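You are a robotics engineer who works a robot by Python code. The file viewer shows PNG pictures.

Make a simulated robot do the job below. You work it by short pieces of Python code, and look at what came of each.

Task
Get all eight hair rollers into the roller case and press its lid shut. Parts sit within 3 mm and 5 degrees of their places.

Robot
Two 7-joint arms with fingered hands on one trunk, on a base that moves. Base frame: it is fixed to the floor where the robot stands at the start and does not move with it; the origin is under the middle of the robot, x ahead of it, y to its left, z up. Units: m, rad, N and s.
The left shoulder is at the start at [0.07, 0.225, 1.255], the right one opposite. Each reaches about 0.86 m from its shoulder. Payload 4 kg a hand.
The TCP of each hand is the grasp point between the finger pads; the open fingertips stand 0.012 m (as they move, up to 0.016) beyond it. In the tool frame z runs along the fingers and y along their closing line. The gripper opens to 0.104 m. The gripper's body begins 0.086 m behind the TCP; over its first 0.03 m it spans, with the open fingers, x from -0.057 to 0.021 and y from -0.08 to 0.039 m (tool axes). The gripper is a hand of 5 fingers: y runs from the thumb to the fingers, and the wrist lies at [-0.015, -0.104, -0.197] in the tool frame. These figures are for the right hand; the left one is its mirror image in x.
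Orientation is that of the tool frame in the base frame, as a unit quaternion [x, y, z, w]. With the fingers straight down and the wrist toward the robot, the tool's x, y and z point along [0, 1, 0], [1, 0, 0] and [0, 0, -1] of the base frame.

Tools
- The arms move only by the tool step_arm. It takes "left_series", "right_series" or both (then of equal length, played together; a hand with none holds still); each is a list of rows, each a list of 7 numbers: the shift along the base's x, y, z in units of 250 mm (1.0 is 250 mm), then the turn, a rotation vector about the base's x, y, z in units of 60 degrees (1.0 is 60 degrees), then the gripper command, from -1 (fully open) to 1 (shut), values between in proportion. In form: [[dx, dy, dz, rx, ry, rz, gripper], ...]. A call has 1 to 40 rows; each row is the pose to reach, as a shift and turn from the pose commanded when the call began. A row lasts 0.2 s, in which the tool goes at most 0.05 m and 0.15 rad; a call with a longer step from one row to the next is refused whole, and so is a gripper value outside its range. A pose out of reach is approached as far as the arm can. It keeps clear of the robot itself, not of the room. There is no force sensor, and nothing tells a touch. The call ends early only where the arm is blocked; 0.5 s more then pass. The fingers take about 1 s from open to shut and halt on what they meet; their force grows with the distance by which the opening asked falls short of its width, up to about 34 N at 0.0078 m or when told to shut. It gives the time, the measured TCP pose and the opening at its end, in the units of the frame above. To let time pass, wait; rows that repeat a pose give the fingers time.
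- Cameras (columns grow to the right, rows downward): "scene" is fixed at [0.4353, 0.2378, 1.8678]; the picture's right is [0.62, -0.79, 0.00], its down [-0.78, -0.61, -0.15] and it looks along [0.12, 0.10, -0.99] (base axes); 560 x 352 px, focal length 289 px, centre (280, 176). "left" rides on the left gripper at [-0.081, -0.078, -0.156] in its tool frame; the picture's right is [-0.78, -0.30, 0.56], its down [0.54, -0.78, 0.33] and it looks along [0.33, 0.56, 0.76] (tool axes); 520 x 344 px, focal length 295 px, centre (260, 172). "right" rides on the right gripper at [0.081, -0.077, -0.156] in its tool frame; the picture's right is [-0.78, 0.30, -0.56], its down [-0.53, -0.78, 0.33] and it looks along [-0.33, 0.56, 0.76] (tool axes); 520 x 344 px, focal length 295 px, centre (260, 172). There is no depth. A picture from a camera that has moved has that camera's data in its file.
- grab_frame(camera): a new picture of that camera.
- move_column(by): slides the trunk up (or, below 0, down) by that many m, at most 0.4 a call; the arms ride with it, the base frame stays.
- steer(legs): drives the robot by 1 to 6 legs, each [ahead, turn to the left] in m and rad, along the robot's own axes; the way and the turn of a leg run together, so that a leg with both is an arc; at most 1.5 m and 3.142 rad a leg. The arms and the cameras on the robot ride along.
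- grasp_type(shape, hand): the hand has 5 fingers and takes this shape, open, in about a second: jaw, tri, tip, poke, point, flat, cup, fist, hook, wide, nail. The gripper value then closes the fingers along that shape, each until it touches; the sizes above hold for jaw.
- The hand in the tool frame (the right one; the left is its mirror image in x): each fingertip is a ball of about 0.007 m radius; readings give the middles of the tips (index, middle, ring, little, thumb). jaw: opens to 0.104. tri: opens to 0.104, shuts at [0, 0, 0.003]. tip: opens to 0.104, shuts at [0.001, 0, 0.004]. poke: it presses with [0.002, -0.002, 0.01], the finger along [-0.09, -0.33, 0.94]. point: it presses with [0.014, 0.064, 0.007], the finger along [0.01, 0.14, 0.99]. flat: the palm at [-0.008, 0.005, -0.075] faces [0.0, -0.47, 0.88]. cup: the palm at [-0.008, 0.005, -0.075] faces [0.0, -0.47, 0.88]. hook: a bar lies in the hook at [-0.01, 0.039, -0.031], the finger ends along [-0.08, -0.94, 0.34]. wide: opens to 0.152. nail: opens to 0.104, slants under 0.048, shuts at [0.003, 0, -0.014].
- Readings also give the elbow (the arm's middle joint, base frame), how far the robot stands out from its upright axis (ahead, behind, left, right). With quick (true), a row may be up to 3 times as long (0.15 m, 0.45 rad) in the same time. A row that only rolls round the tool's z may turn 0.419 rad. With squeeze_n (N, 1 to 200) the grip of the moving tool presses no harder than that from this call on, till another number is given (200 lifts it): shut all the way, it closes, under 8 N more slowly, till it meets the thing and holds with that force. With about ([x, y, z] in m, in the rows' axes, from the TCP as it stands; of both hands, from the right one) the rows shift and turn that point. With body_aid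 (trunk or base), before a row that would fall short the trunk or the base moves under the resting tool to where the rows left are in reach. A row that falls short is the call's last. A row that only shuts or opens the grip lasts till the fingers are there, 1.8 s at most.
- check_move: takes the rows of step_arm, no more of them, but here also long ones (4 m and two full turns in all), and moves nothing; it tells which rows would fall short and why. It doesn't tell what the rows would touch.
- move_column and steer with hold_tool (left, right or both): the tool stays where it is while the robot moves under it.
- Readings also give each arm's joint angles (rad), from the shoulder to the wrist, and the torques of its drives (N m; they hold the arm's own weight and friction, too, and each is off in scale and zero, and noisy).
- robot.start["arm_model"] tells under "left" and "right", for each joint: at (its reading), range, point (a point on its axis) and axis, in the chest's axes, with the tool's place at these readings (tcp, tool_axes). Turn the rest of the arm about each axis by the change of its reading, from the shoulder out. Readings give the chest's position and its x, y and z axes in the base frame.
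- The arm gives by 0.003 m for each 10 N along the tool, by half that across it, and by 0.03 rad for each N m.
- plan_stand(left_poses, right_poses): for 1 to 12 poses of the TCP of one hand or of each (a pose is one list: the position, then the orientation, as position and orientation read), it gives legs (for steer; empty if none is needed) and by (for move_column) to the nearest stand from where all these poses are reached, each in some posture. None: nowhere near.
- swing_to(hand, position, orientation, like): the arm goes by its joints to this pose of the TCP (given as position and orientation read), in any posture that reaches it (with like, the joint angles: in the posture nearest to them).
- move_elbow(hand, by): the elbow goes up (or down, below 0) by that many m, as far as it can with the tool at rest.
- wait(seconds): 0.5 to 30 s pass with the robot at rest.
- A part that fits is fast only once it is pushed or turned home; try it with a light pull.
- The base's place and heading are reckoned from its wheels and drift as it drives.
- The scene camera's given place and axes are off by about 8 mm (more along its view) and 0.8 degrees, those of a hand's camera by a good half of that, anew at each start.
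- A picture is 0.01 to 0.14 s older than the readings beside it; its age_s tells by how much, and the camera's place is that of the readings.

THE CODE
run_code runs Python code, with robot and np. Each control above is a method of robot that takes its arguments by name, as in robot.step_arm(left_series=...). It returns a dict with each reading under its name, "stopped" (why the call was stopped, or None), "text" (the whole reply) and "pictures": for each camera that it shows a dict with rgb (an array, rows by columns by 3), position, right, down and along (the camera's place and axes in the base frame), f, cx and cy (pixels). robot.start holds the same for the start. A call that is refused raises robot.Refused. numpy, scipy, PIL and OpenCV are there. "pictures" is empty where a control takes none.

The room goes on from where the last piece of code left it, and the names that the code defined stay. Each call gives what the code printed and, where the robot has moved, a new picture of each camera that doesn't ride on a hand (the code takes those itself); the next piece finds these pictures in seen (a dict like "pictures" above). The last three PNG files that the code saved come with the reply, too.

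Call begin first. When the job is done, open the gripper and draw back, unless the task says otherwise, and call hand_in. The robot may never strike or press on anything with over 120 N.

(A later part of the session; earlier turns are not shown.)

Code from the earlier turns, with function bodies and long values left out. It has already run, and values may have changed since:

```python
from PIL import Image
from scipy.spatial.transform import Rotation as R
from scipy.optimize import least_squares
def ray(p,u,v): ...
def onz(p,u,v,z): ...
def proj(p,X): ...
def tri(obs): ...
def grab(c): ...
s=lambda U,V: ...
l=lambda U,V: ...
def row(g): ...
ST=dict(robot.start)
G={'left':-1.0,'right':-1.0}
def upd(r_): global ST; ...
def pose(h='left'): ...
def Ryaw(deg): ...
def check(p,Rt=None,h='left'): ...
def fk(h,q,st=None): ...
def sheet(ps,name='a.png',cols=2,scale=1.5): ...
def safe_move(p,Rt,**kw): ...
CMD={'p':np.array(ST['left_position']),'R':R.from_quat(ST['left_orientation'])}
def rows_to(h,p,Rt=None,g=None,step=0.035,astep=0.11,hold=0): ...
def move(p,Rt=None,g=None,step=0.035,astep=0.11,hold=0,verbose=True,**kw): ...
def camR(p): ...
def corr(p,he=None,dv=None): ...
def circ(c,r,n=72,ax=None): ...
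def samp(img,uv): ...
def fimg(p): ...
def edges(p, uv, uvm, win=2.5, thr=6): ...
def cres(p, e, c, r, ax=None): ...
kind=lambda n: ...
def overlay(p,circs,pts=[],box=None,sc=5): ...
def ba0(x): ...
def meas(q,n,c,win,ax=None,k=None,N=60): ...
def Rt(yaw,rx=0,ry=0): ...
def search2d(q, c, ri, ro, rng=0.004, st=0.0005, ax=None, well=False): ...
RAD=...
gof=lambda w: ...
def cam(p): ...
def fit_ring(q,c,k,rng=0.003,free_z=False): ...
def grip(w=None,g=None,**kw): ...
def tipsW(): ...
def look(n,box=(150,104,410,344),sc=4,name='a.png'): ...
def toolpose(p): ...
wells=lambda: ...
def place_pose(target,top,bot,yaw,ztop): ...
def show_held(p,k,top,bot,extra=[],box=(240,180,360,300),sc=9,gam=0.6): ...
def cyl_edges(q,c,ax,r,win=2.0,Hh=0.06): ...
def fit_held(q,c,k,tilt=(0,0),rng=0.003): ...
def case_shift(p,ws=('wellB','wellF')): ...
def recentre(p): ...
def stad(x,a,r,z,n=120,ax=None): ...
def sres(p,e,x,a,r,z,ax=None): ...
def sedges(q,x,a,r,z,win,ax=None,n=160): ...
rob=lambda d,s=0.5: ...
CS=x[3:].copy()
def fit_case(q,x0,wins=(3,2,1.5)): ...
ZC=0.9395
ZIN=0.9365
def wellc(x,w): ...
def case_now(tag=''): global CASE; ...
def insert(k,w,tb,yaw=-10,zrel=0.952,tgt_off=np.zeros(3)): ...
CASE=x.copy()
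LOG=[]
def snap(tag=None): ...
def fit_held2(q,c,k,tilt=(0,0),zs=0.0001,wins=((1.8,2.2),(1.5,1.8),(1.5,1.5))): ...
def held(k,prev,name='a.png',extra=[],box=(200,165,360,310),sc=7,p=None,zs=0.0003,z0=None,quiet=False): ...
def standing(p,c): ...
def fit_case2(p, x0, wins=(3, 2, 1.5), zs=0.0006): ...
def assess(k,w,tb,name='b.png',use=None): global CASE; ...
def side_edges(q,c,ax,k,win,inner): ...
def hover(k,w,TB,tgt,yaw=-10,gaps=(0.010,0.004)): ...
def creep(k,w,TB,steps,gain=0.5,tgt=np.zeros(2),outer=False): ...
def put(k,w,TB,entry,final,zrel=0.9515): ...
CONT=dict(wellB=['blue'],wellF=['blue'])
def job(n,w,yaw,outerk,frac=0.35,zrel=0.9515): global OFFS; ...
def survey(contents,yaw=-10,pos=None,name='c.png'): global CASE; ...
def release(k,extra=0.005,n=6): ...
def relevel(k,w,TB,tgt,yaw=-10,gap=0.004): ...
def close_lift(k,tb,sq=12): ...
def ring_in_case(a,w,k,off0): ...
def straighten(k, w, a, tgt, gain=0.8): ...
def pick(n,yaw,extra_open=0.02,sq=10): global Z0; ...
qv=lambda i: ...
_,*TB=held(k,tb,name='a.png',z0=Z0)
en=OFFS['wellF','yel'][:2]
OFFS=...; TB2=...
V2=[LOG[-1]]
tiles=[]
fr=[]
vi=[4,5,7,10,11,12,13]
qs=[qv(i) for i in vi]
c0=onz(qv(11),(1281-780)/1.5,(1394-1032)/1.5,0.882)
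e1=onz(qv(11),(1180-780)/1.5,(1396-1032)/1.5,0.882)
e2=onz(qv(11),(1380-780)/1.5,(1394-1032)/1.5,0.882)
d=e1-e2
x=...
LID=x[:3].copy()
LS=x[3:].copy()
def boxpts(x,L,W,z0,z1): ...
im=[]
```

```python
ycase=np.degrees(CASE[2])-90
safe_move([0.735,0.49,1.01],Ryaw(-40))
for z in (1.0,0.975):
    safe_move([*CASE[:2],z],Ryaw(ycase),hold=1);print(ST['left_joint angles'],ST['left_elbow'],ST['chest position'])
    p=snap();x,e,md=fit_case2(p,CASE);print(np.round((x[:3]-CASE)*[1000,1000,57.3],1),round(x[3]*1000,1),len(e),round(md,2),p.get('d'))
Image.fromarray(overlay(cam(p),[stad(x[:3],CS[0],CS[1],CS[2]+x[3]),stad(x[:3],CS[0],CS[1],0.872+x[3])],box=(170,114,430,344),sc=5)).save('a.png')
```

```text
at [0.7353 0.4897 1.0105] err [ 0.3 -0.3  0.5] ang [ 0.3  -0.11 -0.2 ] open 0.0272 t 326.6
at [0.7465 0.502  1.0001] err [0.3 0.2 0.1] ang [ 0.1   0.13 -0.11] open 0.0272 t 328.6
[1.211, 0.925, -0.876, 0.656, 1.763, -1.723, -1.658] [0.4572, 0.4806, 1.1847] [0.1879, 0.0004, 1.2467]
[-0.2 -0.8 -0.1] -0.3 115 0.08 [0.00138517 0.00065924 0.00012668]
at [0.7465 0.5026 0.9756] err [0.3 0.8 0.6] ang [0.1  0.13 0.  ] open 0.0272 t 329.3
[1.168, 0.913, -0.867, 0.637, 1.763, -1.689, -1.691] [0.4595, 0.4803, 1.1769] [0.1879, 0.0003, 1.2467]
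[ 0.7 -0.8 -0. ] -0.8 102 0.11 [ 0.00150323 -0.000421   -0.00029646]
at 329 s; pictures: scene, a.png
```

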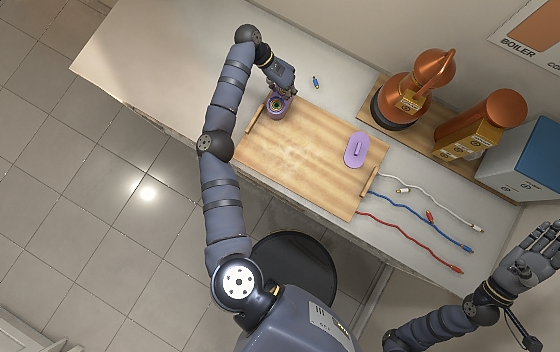

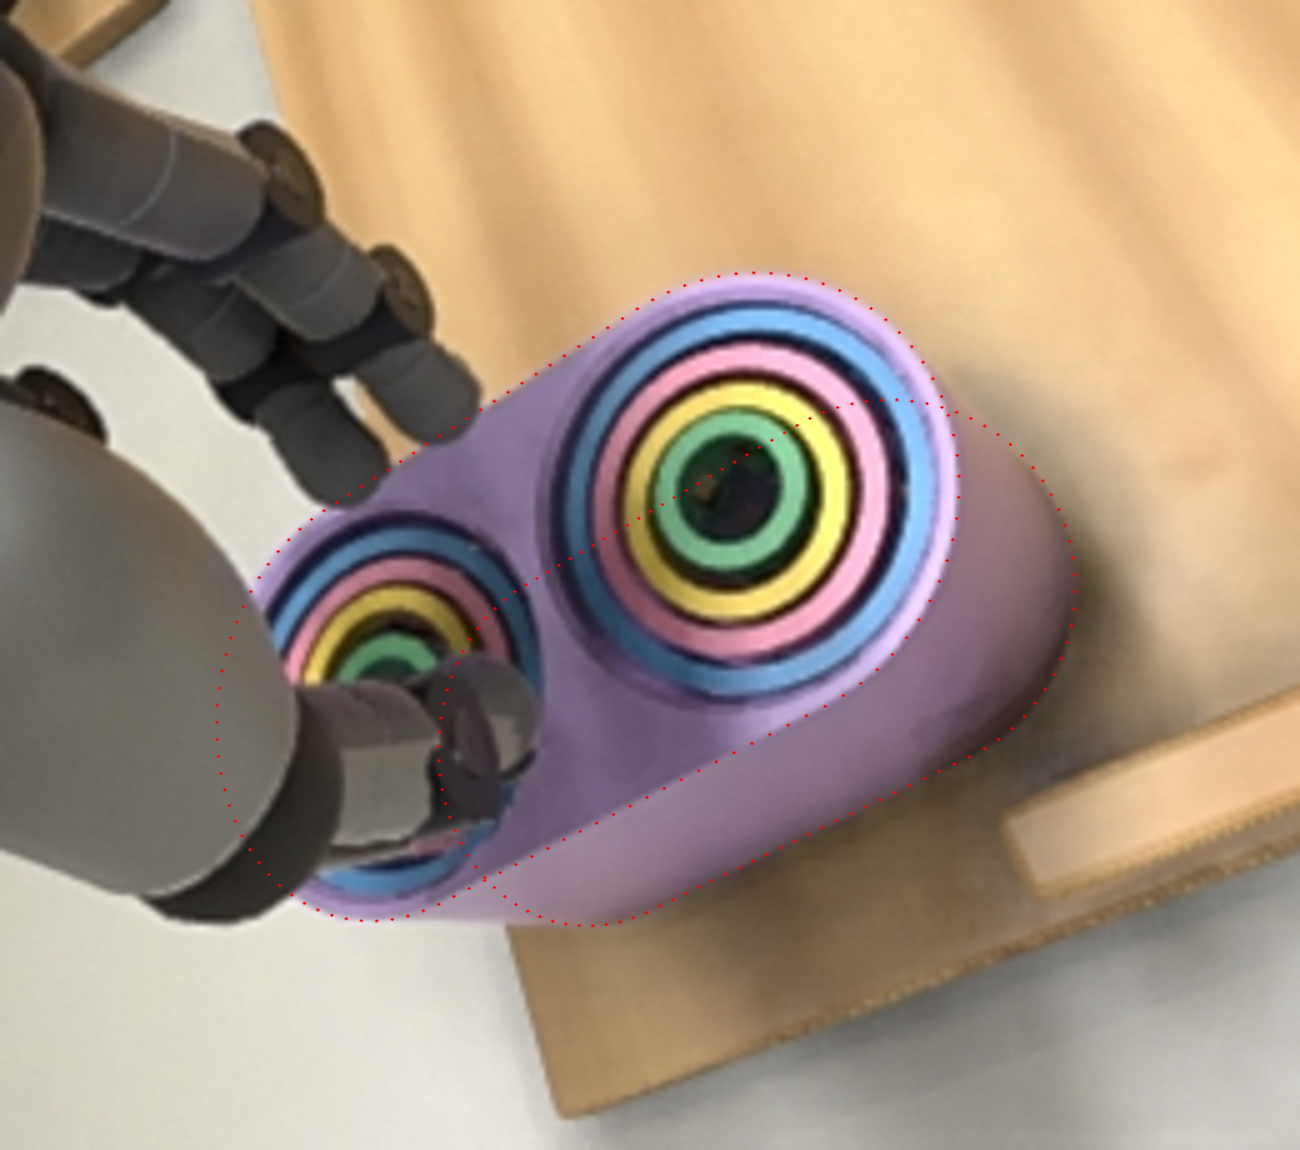

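```python
def sedges2(q,x,a,r,z,win,ax=None,n=200,near=None,thr=6):
    img=fimg(q);P=stad(x,a,r,z,n,ax);uv=proj(q,P)
    T=np.roll(P,-1,0)-np.roll(P,1,0);N3=np.c_[T[:,1],-T[:,0],0*T[:,0]];N3/=np.linalg.norm(N3,axis=1)[:,None]
    v=q['position']-P;f=(N3*v).sum(1)/np.linalg.norm(v,axis=1)
    t=np.roll(uv,-1,0)-np.roll(uv,1,0);nn=np.c_[t[:,1],-t[:,0]];nn/=np.linalg.norm(nn,axis=1)[:,None];nn*=np.sign(((uv-uv.mean(0))*nn).sum(1))[:,None]
    s=np.arange(-win-1,win+1.01,0.25);pr=samp(img,uv[:,None]+nn[:,None]*s[None,:,None]);ss=s[2:-2]
    pu=pr[...,2]-pr[...,1]+0.25*(pr[...,0]-pr[...,1]);g=pu[:,:-4]-pu[:,4:];out=[]
    for i in range(n):
        if near is not None and f[i]<near: continue
        k=np.argmax(g[i])
        if k<2 or k>len(ss)-3 or g[i,k]<thr: continue
        w=np.clip(g[i]-0.6*g[i,k],0,None)*(abs(ss-ss[k])<1.5);e=uv[i]+nn[i]*(w@ss/w.sum())
        if 1<e[0]<519 and 1<e[1]<343: out.append(e)
    return np.array(out).reshape(-1,2)
ZB=0.872
def fit_foot(p,x0,dz=0.0):
    q=cam(p);x=np.array(x0[:3])
    for win in (2.5,2,1.5):
        e=sedges2(q,x,CS[0],CS[1],ZB+dz,win,near=0.08,thr=3)
        o=least_squares(lambda x:np.r_[rob(sres(q,e,x,CS[0],CS[1],ZB+dz)),(x[2]-x0[2])/0.004],x,x_scale=[.001,.001,.02]);x=o.x
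    return x,e,float(np.median(abs(o.fun)))
FB=[];XS=[]
for p in LOG[-2:]:
    x,e,md=fit_case2(p,CASE);xf,e2,md2=fit_foot(p,x);FB.append(xf-x[:3]);XS.append(x[:3]);print(np.round((xf-x[:3])*[1000,1000,57.3],2),len(e2),md2)
FB=np.mean(FB,0);CASE=np.mean(XS,0)
ylid=np.degrees(LID[2])-90
move([*CMD['p'][:2],1.0],CMD['R'],step=0.02,verbose=False)
safe_move([0.765,0.20,0.985],Ryaw(ylid),g=gof(0.034))
safe_move([*LID[:2],0.925],Ryaw(ylid),step=0.015,hold=1)
def fit_lid(p,x0,free=(0,1,2),prior=None,wins=(3,2,1.5)):
    # x = cx, cy, heading, z of top face, tilt x, tilt y
    q=cam(p);x=np.array(x0,float);AX=lambda x:R.from_rotvec([x[4],x[5],0]);free=list(free)
    for win in wins:
        e=sedges2(q,x[:3],LS[0],LS[1],x[3],win,AX(x))
        def f(y):
            xx=x.copy();xx[free]=y;r=rob(sres(q,e,xx[:3],LS[0],LS[1],xx[3],AX(xx)))
            return r if prior is None else np.r_[r,((xx-np.array(x0))/prior)[free]*0.5]
        o=least_squares(f,x[free],x_scale=np.array([.001,.001,.02,.001,.02,.02])[free]);x[free]=o.x
    return x,e,float(np.median(abs(o.fun)))
p=snap();xl,e,md=fit_lid(p,[*LID,LS[2],0,0]);print(np.round((xl[:3]-LID)*[1000,1000,57.3],1),len(e),md)
x6,e,md=fit_lid(p,xl,free=range(6));print(np.round((x6-xl)*[1000,1000,57.3,1000,57.3,57.3],1),len(e),md)
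Image.fromarray(overlay(cam(p),[stad(xl[:3],*LS),tipsW()],[e],box=(170,114,430,344),sc=5)).save('a.png')
```

```text
[0.17 0.23 0.01] 66 0.12901940109399354
[0.1  0.35 0.02] 68 0.1441856527386813
at [0.7657 0.2007 0.986 ] err [0.7 0.7 1. ] ang [ 0.3   0.28 -0.37] open 0.032 t 332.3
at [0.7818 0.181  0.9243] err [ 0.6 -1.2 -0.7] ang [ 0.19  0.26 -0.26] open 0.032 t 334.0
[-0.1  0.5  0.1] 140 0.13465653545034922
[ 0.2 -0.2  0.3 -0.7  0.1 -0.5] 152 0.09062893457022274
at 334 s; pictures: scene, a.png
```

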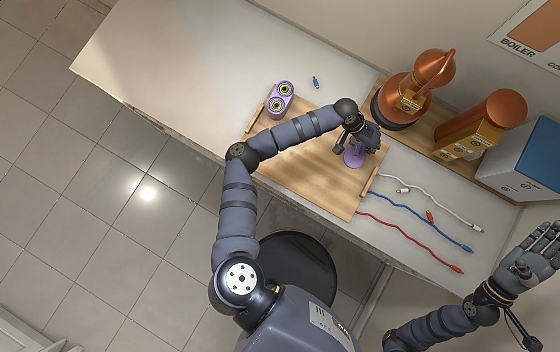

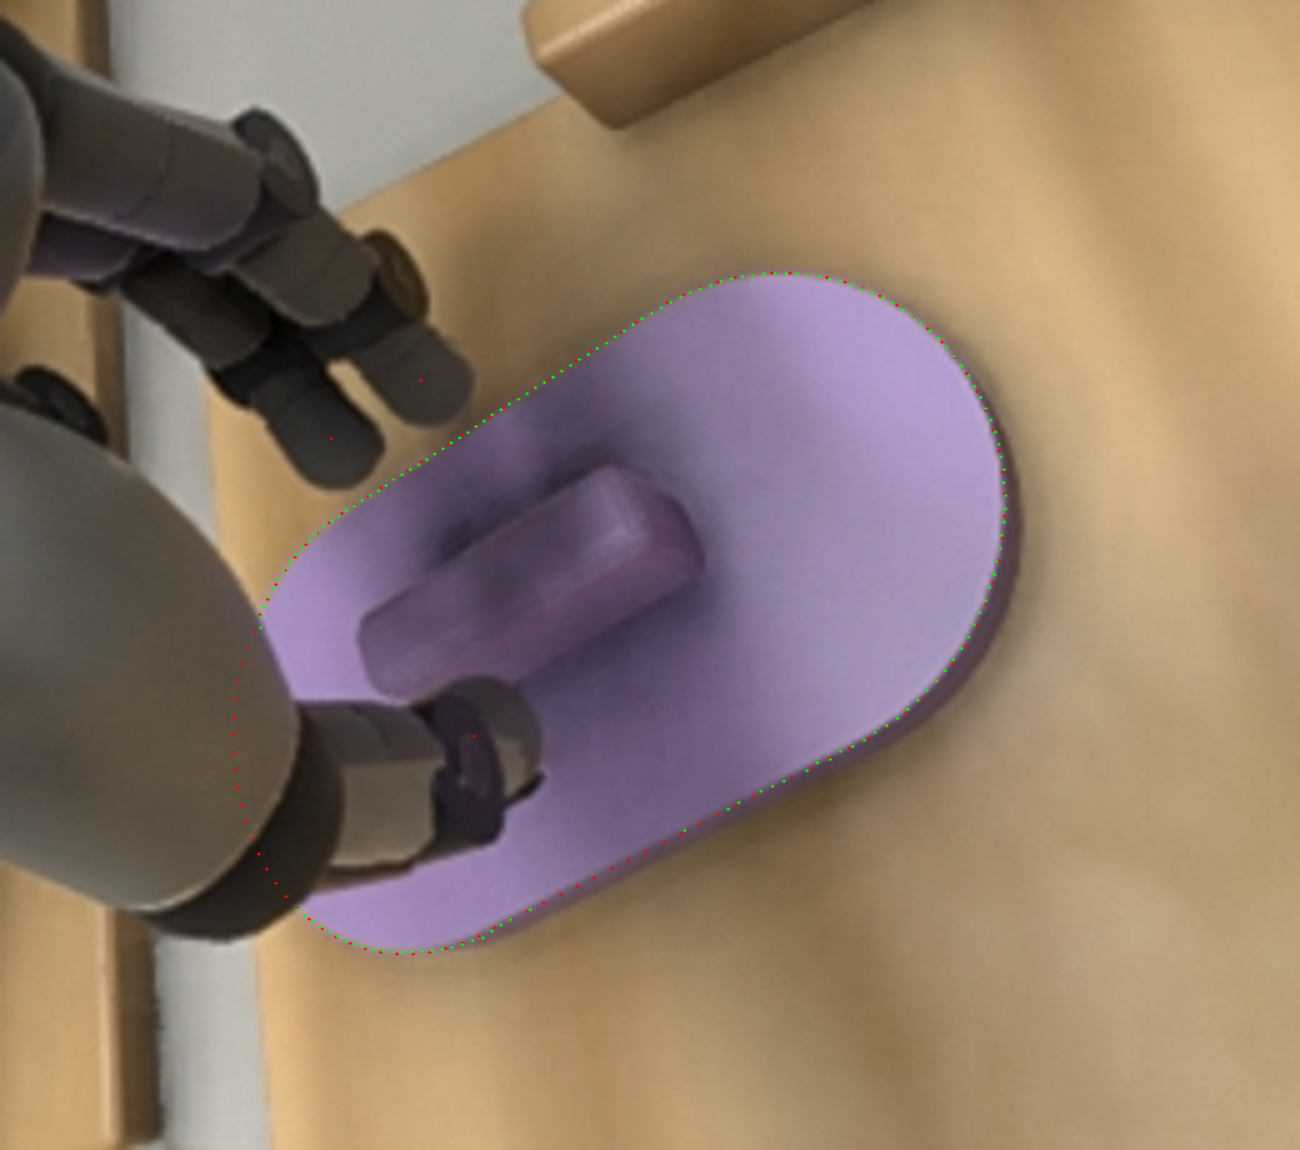

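```python
def lid_to_tool(p,x):
    t,Rtool=toolpose(p);A=R.from_rotvec([x[4],x[5],0])*R.from_euler('z',x[2]);return Rtool.inv().apply(np.array([x[0],x[1],x[3]])-t),Rtool.inv()*A
def tool_to_lid(t,Rtool,L):
    c=t+Rtool.apply(L[0]);A=Rtool*L[1];z=A.apply([0,0,1]);v=np.cross([0,0,1.],z);v*=np.arcsin(np.linalg.norm(v))/max(np.linalg.norm(v),1e-9)
    th=(R.from_rotvec(v).inv()*A).as_rotvec()[2];return np.array([c[0],c[1],th,c[2],v[0],v[1]])
U=np.array([1000,1000,57.3,1000,57.3,57.3])
def lid_held(L,p=None,name='a.png',extra=[],zs=0.0005):
    p=p or snap();x0=tool_to_lid(*toolpose(p),L)
    x,e,md=fit_lid(p,x0,free=range(6),prior=np.array([.003,.003,.05,zs,.04,.04]));L2=lid_to_tool(p,x)
    print('lid in tool',np.round(L2[0]*1000,1),'world heading %.1f tilt'%np.degrees(x[2]),np.round(x[4:]*57.3,1),'change',np.round((x-x0)*U,1),len(e),round(md,2))
    if name: Image.fromarray(overlay(cam(p),[stad(x[:3],LS[0],LS[1],x[3],ax=R.from_rotvec([x[4],x[5],0]))]+extra,[e],box=(150,104,420,344),sc=4.5)).save(name)
    return L2,x,p
ZL=0.898
move([*(xl[:2]),ZL],Ryaw(ylid),step=0.01,hold=1)
p=snap();xl2,e,md=fit_lid(p,xl);L=lid_to_tool(p,xl2);L,_,_=lid_held(L,p,None)
grip(g=1.0,squeeze_n=15)
L,_,_=lid_held(L,name='b.png')
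move([*CMD['p'][:2],ZL+0.02],CMD['R'],step=0.007,hold=1,verbose=False);L,_,_=lid_held(L,name=None)
move([0.765,0.20,0.96],CMD['R'],step=0.02,hold=1);L,x,p=lid_held(L)
```

```text
at [0.7818 0.1828 0.8973] err [ 0.6  0.1 -0.7] ang [ 0.19  0.26 -0.26] open 0.032 t 334.9
lid in tool [-0.3  0.6 16.3] world heading 19.7 tilt [ 0.5 -0.4] change [-0.   0.   0.2  0.1  0.5 -0.4] 139 0.09
open 0.0098 tips [[-0.0098, 0.0113, 0.0053], [0.0095, 0.0109, 0.0035], [0.0002, -0.0127, 0.0025]]
lid in tool [ 0.2 -0.4 16. ] world heading 19.0 tilt [ 1.5 -0.2] change [ 0.1  1.1 -0.7  0.3  1.   0.2] 146 0.09
lid in tool [ 0.1 -0.6 16. ] world heading 18.3 tilt [ 1.9 -0.2] change [-0.1  0.1 -0.6 -0.   0.4  0. ] 118 0.08
at [0.7667 0.2007 0.96  ] err [1.7 0.7 0. ] ang [ 0.19  0.26 -0.26] open 0.0086 t 338.7
lid in tool [ 0.  -0.6 16. ] world heading 18.5 tilt [ 2.2 -0.3] change [-0.   0.   0.1  0.1  0.3 -0.2] 114 0.09
at 339 s; pictures: scene, b.png, a.png
```

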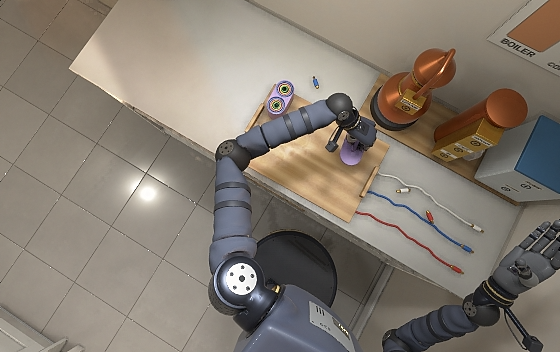

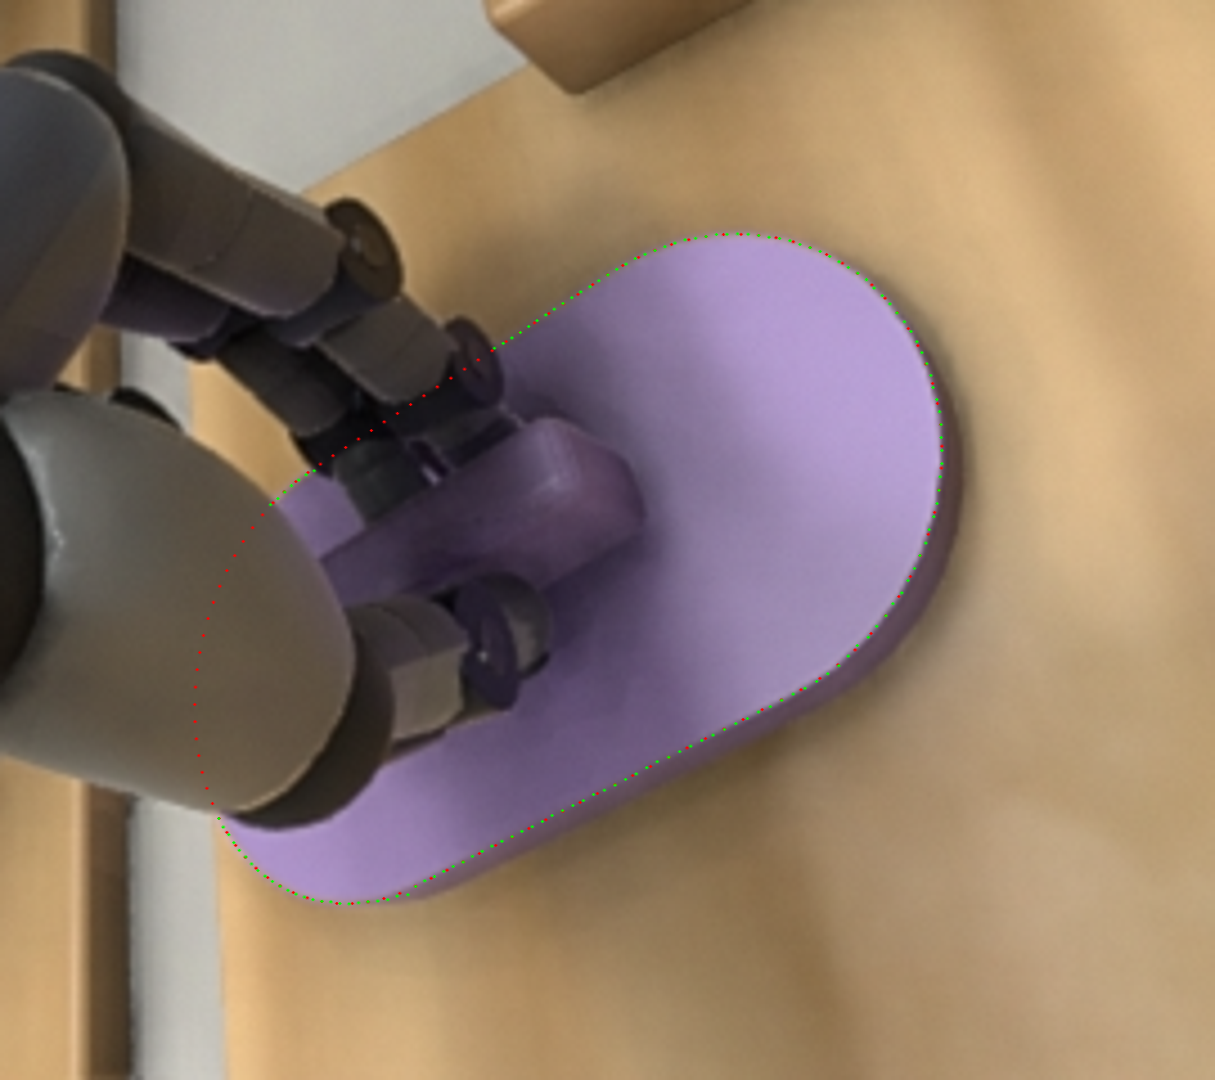

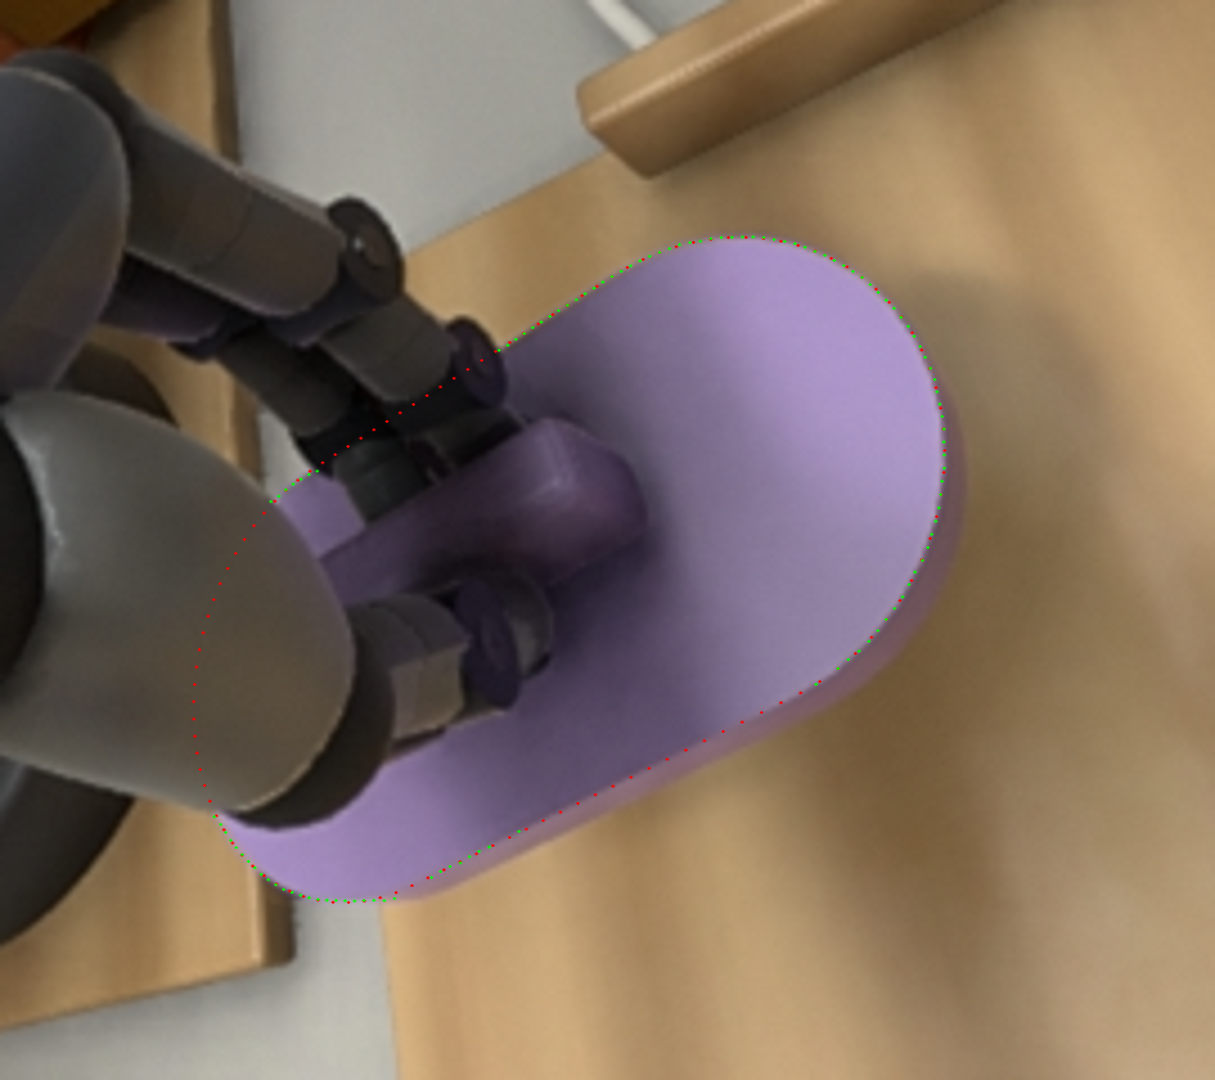

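```python
BIAS=Ryaw(ylid).inv().apply(np.radians([0.5,-0.4,0.2]))   # fit bias seen with the lid lying flat, in tool axes
def lid_pose(L,xy,th,z):
    Lr=R.from_rotvec(-BIAS)*L[1];Rt_=R.from_euler('z',th)*Lr.inv();return np.array([xy[0],xy[1],z])-Rt_.apply(L[0]),Rt_
def lid_check(L,name='a.png',zs=0.0005):
    p=snap();xf,e,md=fit_foot(p,CASE+FB,-0.0005);xc=xf-FB
    L2,x,p=lid_held(L,p,name,extra=[stad(xf,CS[0],CS[1],ZB-0.0005)],zs=zs);t,Rtool=toolpose(p)
    xb=tool_to_lid(t,Rtool,(L2[0],R.from_rotvec(-BIAS)*L2[1]));ctr=np.r_[xb[:2],xb[3]]-R.from_rotvec([xb[4],xb[5],0]).apply([0,0,0.007])
    d=np.r_[ctr[:2]-xc[:2],xb[2]-xc[2]]
    print('  cmd z %.4f read z %.4f'%(CMD['p'][2],ST['left_position'][2]),'case moved',np.round((xc-CASE)*U[:3],1),len(e),round(md,2),'| lid-case',np.round(d*U[:3],1),'top above rim %.1f'%((xb[3]-ZC)*1000),'tilt',np.round(xb[4:]*57.3,1),'tq',ST['left_joint torques'][:4])
    return L2,d,xb,xc
move([0.755,0.25,1.0],CMD['R'],step=0.025,verbose=False)
P,Rp=lid_pose(L,CASE,CASE[2],0.985);safe_move(P,Rp,step=0.03,hold=1)
L,d,xb,xc=lid_check(L)
for z in (0.962,0.954):
    P,Rp=lid_pose(L,xc,xc[2],z);move(P,Rp,step=0.008,hold=1,verbose=False);L,d,xb,xc=lid_check(L)
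```

```text
at [0.748  0.5001 1.0014] err [ 1.4 -0.7  0.4] ang [0.08 0.05 0.04] open 0.0087 t 342.2
lid in tool [ 0.5 -0.8 16.1] world heading 13.1 tilt [ 0.9 -1.3] change [ 0.4  0.3  1.3 -0.1  0.2 -0.8] 113 0.09
  cmd z 1.0010 read z 1.0014 case moved [-0.3  0.1  0. ] 66 0.14 | lid-case [0.9 0.4 1.3] top above rim 45.2 tilt [ 0.5 -0.9] tq [15.81, 6.15, 4.07, 2.62]
lid in tool [ 0.6 -0.8 16.2] world heading 12.1 tilt [ 0.9 -0.6] change [ 0.  -0.1  0.1 -0.2 -0.1 -0.1] 113 0.09
  cmd z 0.9781 read z 0.9783 case moved [ 0.  -0.5  0. ] 65 0.16 | lid-case [-0.3  0.8  0.3] top above rim 22.1 tilt [ 0.5 -0.1] tq [17.03, 6.09, 4.07, 2.8]
lid in tool [ 0.6 -0.8 16.3] world heading 11.7 tilt [ 0.6 -0.3] change [ 0. -0. -0. -0. -0. -0.] 111 0.1
  cmd z 0.9703 read z 0.9692 case moved [-0.3 -0.3  0.1] 66 0.18 | lid-case [ 0.3 -0.2 -0. ] top above rim 14.4 tilt [0.1 0.2] tq [16.97, 5.56, 3.84, 2.9]
at 344 s; pictures: scene, a.png
```

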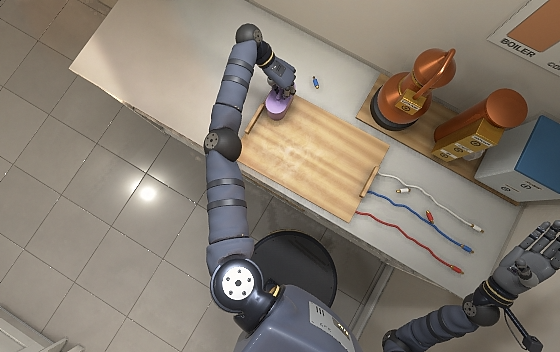

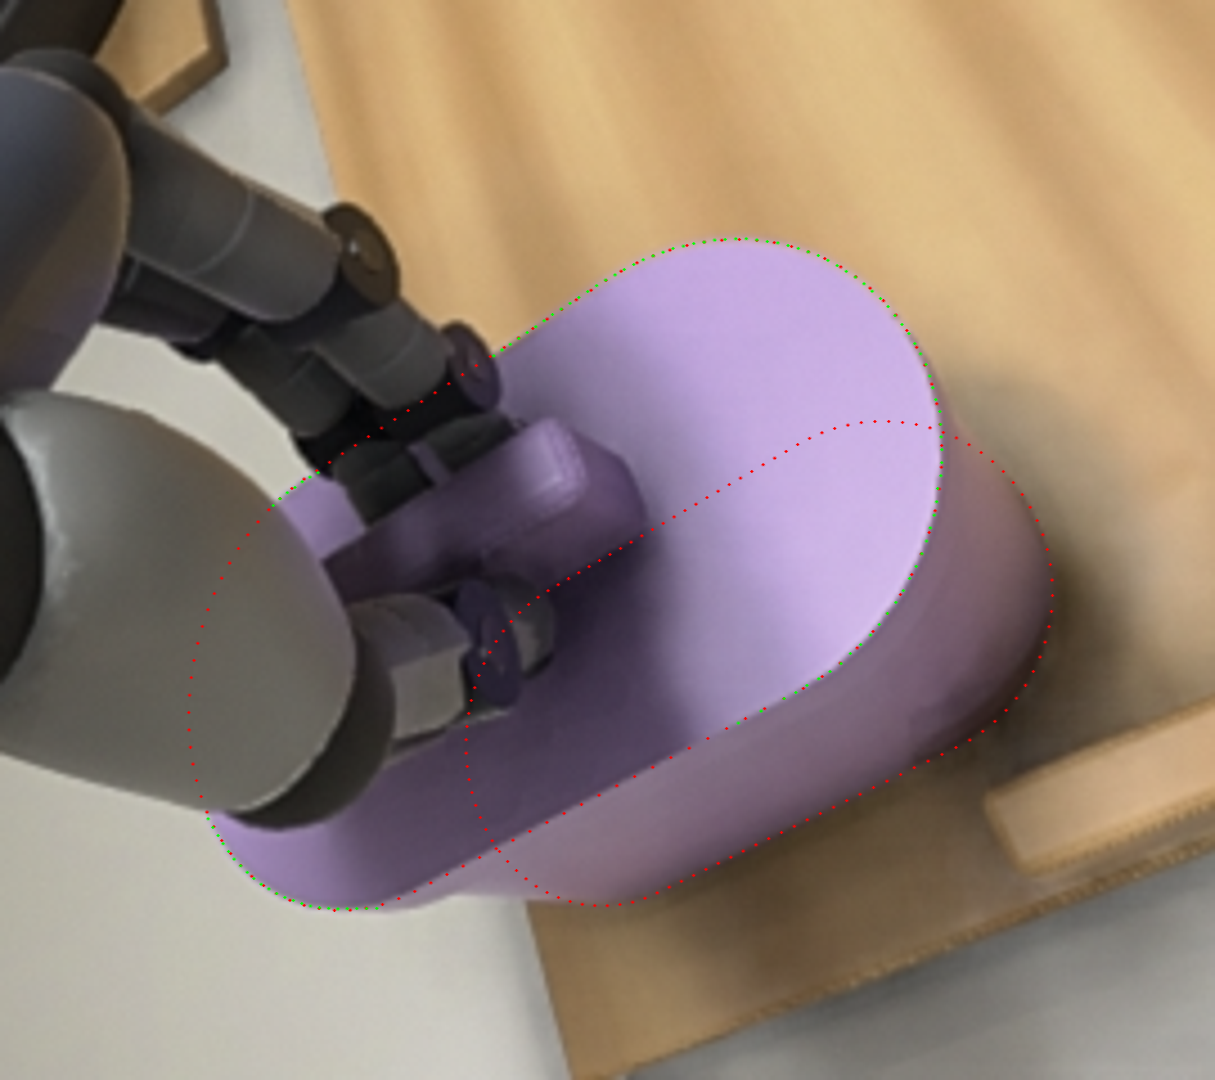

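```python
ZW=[0.75]
def recentre(p):
    t,Rtool=toolpose(p);d=CMD['p']-t;p['d']=d
    if np.linalg.norm(d)<0.003: p['position']=p['position']+d*np.array([1,1,ZW[0]])
    return p
for dz in (0.003,0.002,0.002,0.002,0.0015,0.0015):
    P=CMD['p'].copy();P[2]-=dz;P[:2]-=np.clip(d[:2]*0.4,-0.0004,0.0004)
    move(P,CMD['R'],step=0.003,hold=1,verbose=False);L,d,xb,xc=lid_check(L)
    if np.linalg.norm(xb[4:])>0.035 or np.linalg.norm(d[:2])>0.002 or ST['left_joint torques'][0]<11: print('stop');break
```

```text
lid in tool [ 0.6 -0.8 16.3] world heading 11.8 tilt [ 0.6 -0.3] change [-0.  0.  0. -0. -0. -0.] 114 0.09
  cmd z 0.9673 read z 0.9680 case moved [-0.2  0.3  0. ] 63 0.11 | lid-case [ 0.1 -0.7  0. ] top above rim 11.6 tilt [0.1 0.2] tq [16.34, 5.44, 3.94, 2.74]
lid in tool [ 0.7 -0.8 16.3] world heading 10.2 tilt [0.8 0.2] change [ 0.1  0.1 -1.6  0.   0.2  0.5] 113 0.1
  cmd z 0.9653 read z 0.9654 case moved [-0.6  0.4  0.1] 64 0.13 | lid-case [ 0.4 -0.5 -1.6] top above rim 9.5 tilt [0.4 0.7] tq [16.24, 5.33, 3.8, 2.44]
lid in tool [ 0.4 -0.7 16.3] world heading 10.9 tilt [0.1 1.3] change [-0.2 -0.2  0.6 -0.1 -0.7  1.1] 114 0.12
  cmd z 0.9633 read z 0.9642 case moved [-0.8  0.2  0. ] 67 0.12 | lid-case [ 0.1 -0.3 -0.9] top above rim 7.2 tilt [-0.3  1.8] tq [16.88, 5.39, 3.2, 2.28]
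lid in tool [ 0.5 -0.7 16.4] world heading 10.8 tilt [0.8 0.5] change [ 0.1  0.1 -0.  -0.1  0.6 -0.8] 113 0.1
  cmd z 0.9613 read z 0.9613 case moved [-0.5  0.5 -0. ] 66 0.14 | lid-case [ 0.  -0.3 -0.9] top above rim 5.5 tilt [0.4 0.9] tq [16.21, 6.07, 3.77, 2.85]
lid in tool [ 0.4 -0.7 16.4] world heading 10.9 tilt [0.5 0.4] change [-0.2 -0.1  0.1  0.  -0.3  0. ] 114 0.1
  cmd z 0.9598 read z 0.9600 case moved [-0.2  0.3 -0.1] 65 0.12 | lid-case [-0.5 -0.1 -0.7] top above rim 3.8 tilt [0.  0.9] tq [17.25, 5.62, 3.4, 2.25]
lid in tool [ 0.5 -0.7 16.3] world heading 10.9 tilt [ 0.3 -0.3] change [ 0.1 -0.  -0.   0.1 -0.1 -0.8] 112 0.09
  cmd z 0.9583 read z 0.9579 case moved [-0.5  0.1 -0.1] 66 0.16 | lid-case [ 0.3  0.1 -0.7] top above rim 2.4 tilt [-0.1  0.1] tq [17.24, 5.45, 3.38, 2.3]
at 348 s; pictures: scene, a.png
```

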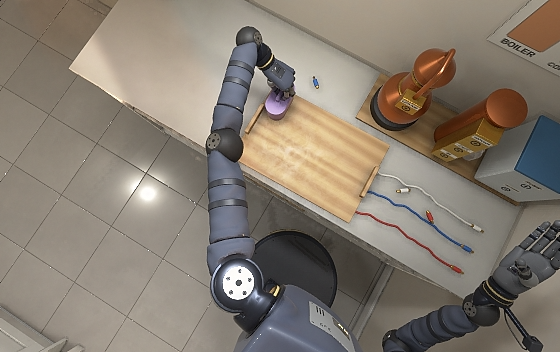

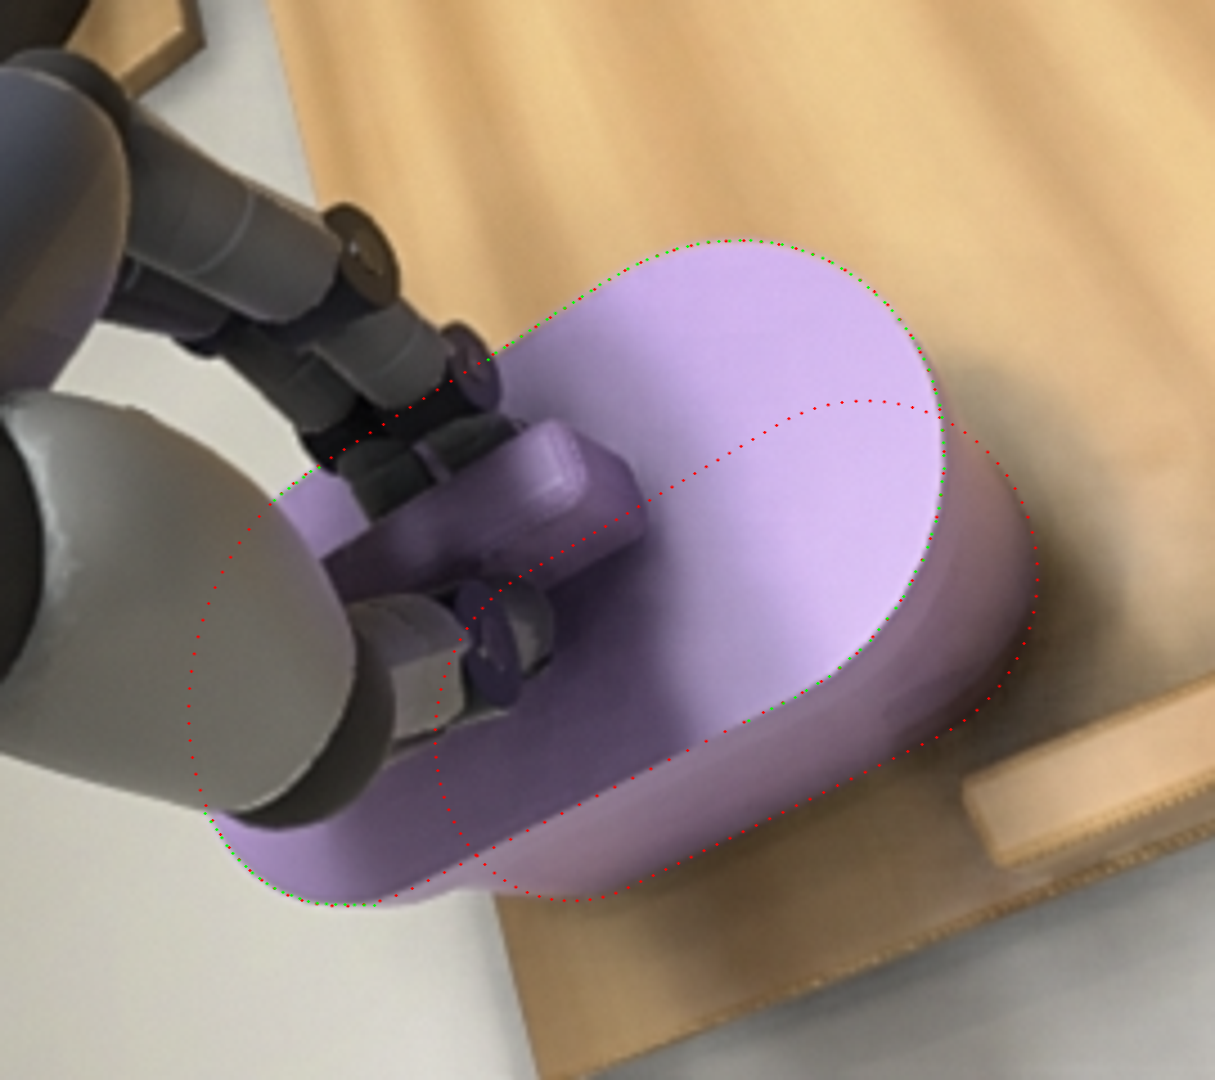

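```python
ZW[0]=0.0
for dz in (0.0015,0.0015,0.0015,0.0015):
    P=CMD['p'].copy();P[2]-=dz
    move(P,CMD['R'],step=0.003,hold=2,verbose=False);L,d,xb,xc=lid_check(L,zs=0.002)
    if np.linalg.norm(xb[4:])>0.035 or np.linalg.norm(d[:2])>0.002 or ST['left_joint torques'][0]<5: print('stop');break
```

```text
lid in tool [ 0.5 -0.6 16.3] world heading 11.0 tilt [ 0.2 -0.5] change [ 0.  -0.   0.1  0.  -0.1 -0.1] 110 0.1
  cmd z 0.9568 read z 0.9577 case moved [-0.6  0.2 -0.1] 69 0.19 | lid-case [ 0.4 -0.1 -0.6] top above rim 2.1 tilt [-0.2 -0. ] tq [15.72, 5.49, 3.09, 2.61]
lid in tool [ 0.4 -0.7 16.3] world heading 11.2 tilt [-0.1 -0.8] change [-0.1  0.1  0.1  0.  -0.3 -0.3] 113 0.13
  cmd z 0.9553 read z 0.9575 case moved [-0.6  0.3 -0.2] 68 0.18 | lid-case [ 0.4 -0.1 -0.4] top above rim 1.8 tilt [-0.6 -0.3] tq [13.92, 5.29, 2.9, 2.45]
lid in tool [ 0.4 -0.8 15.6] world heading 10.9 tilt [ 0.3 -0.3] change [ 0.   0.1 -0.3  0.7  0.4  0.6] 112 0.09
  cmd z 0.9538 read z 0.9578 case moved [-1.8  0.5 -0.2] 66 0.17 | lid-case [ 0.3  0.  -0.7] top above rim 2.3 tilt [-0.2  0.1] tq [13.14, 4.42, 2.18, 2.22]
lid in tool [ 0.5 -0.8 15.5] world heading 11.0 tilt [ 0.2 -0.4] change [ 0.  -0.   0.1  0.1 -0.  -0.1] 109 0.09
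  cmd z 0.9523 read z 0.9576 case moved [-2.4  0.2 -0.1] 66 0.17 | lid-case [ 0.4  0.  -0.6] top above rim 2.1 tilt [-0.2  0. ] tq [12.29, 3.66, 1.82, 1.89]
at 351 s; pictures: scene, a.png
```

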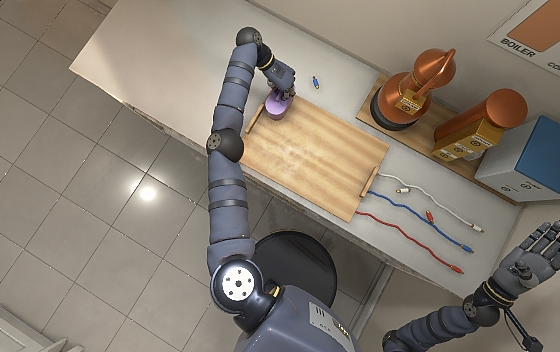

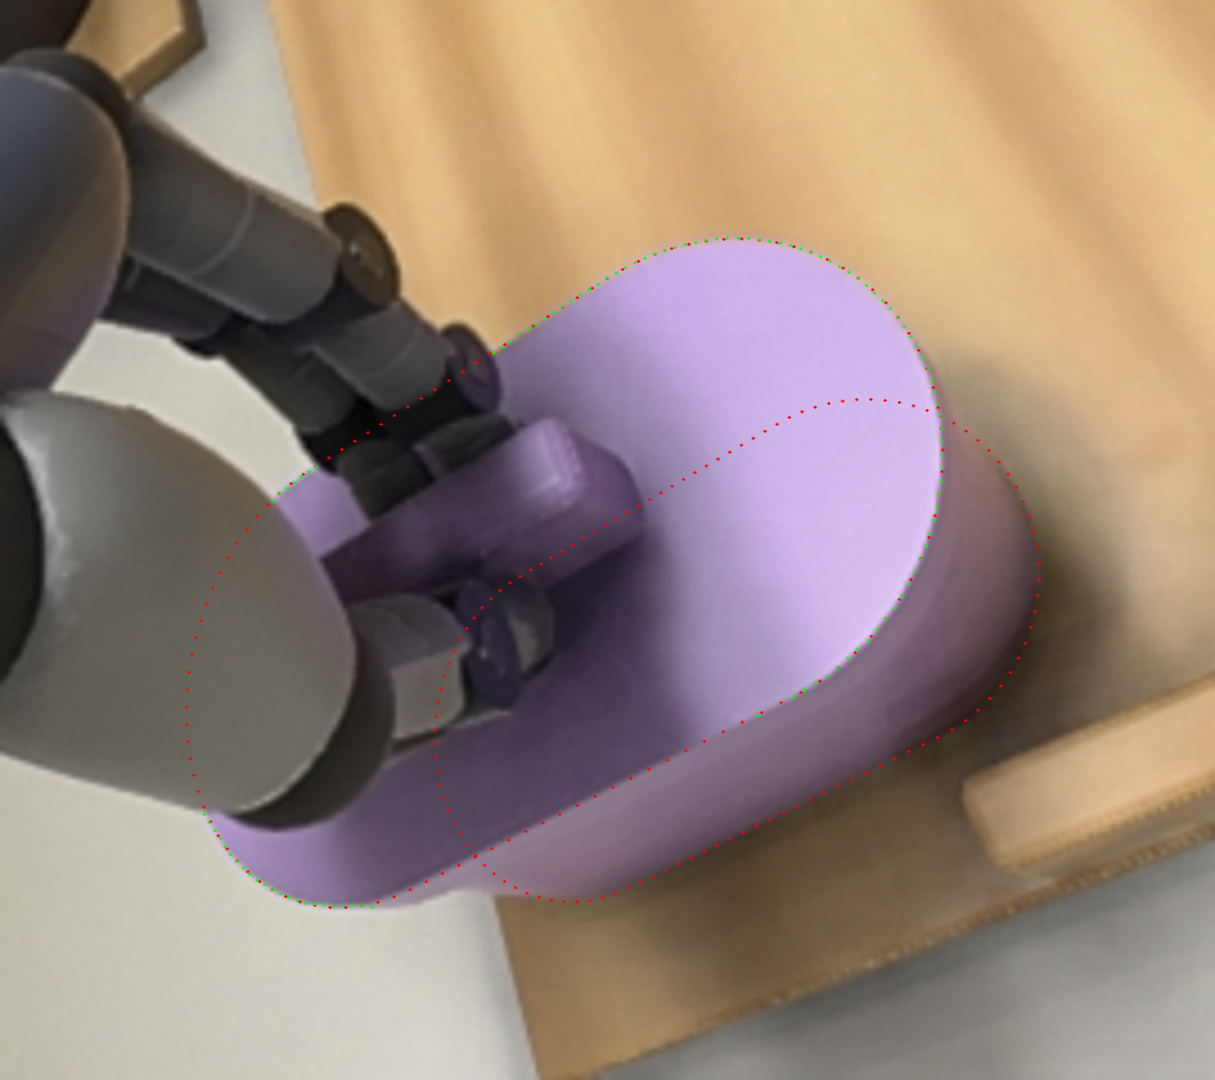

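```python
def raw_move(dz,step=0.002,hold=2):
    n=int(np.ceil(abs(dz)/step));rows=[[0,0,dz*k/n/0.25,0,0,0,G['left']] for k in range(1,n+1)];rows+=[rows[-1]]*hold
    r_=upd(robot.step_arm(left_series=rows))
    if r_.get('stopped'): CMD['p'],CMD['R']=pose('left')
    else: CMD['p']=CMD['p']+[0,0,dz]
    print(r_['text'].split('\n')[-1][:200]);return r_
for dz in (-0.002,-0.002):
    r_=raw_move(dz);L,d,xb,xc=lid_check(L,zs=0.002,name='a.png')
    if r_.get('stopped'): break
PRESSED=LOG[-1]
zfree=ST['left_position'][2]
raw_move(zfree+0.0005-CMD['p'][2]);L,d,xb,xc=lid_check(L,zs=0.002,name='b.png');REST=LOG[-1]
```

```text
chest axes: [[1.0, 0.0025, 0.0013], [-0.0025, 1.0, 0.0008], [-0.0013, -0.0008, 1.0]]
lid in tool [ 0.4 -1.  15.2] world heading 11.0 tilt [ 0.3 -0.3] change [-0.   0.2 -0.   0.3  0.   0.2] 112 0.09
  cmd z 0.9503 read z 0.9573 case moved [-2.3  0.2 -0.1] 63 0.17 | lid-case [ 0.4  0.  -0.7] top above rim 2.2 tilt [-0.2  0.1] tq [10.6, 3.28, 1.25, 1.76]
chest axes: [[1.0, 0.0025, 0.0015], [-0.0025, 1.0, 0.0009], [-0.0015, -0.0009, 1.0]]
lid in tool [ 0.5 -1.1 15. ] world heading 10.9 tilt [ 0.3 -0.4] change [ 0.   0.1 -0.1  0.2 -0.1  0.1] 112 0.08
  cmd z 0.9483 read z 0.9565 case moved [-0.3 -0.4 -0.1] 67 0.19 | lid-case [ 0.2  0.1 -0.7] top above rim 2.9 tilt [-0.1  0. ] tq [9.63, 2.6, 0.87, 1.55]
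chest axes: [[1.0, 0.0022, 0.0001], [-0.0022, 1.0, 0.0001], [-0.0001, -0.0001, 1.0]]
lid in tool [ 0.5 -0.9 16.2] world heading 11.0 tilt [-0.  -0.5] change [ 0.1 -0.2  0.1 -1.1 -0.2 -0.6] 115 0.09
  cmd z 0.9570 read z 0.9573 case moved [-0.6  0.3 -0.1] 67 0.16 | lid-case [ 0.4  0.1 -0.6] top above rim 2.7 tilt [-0.5 -0.1] tq [15.78, 4.75, 3.07, 2.16]
at 354 s; pictures: scene, a.png, b.png
```

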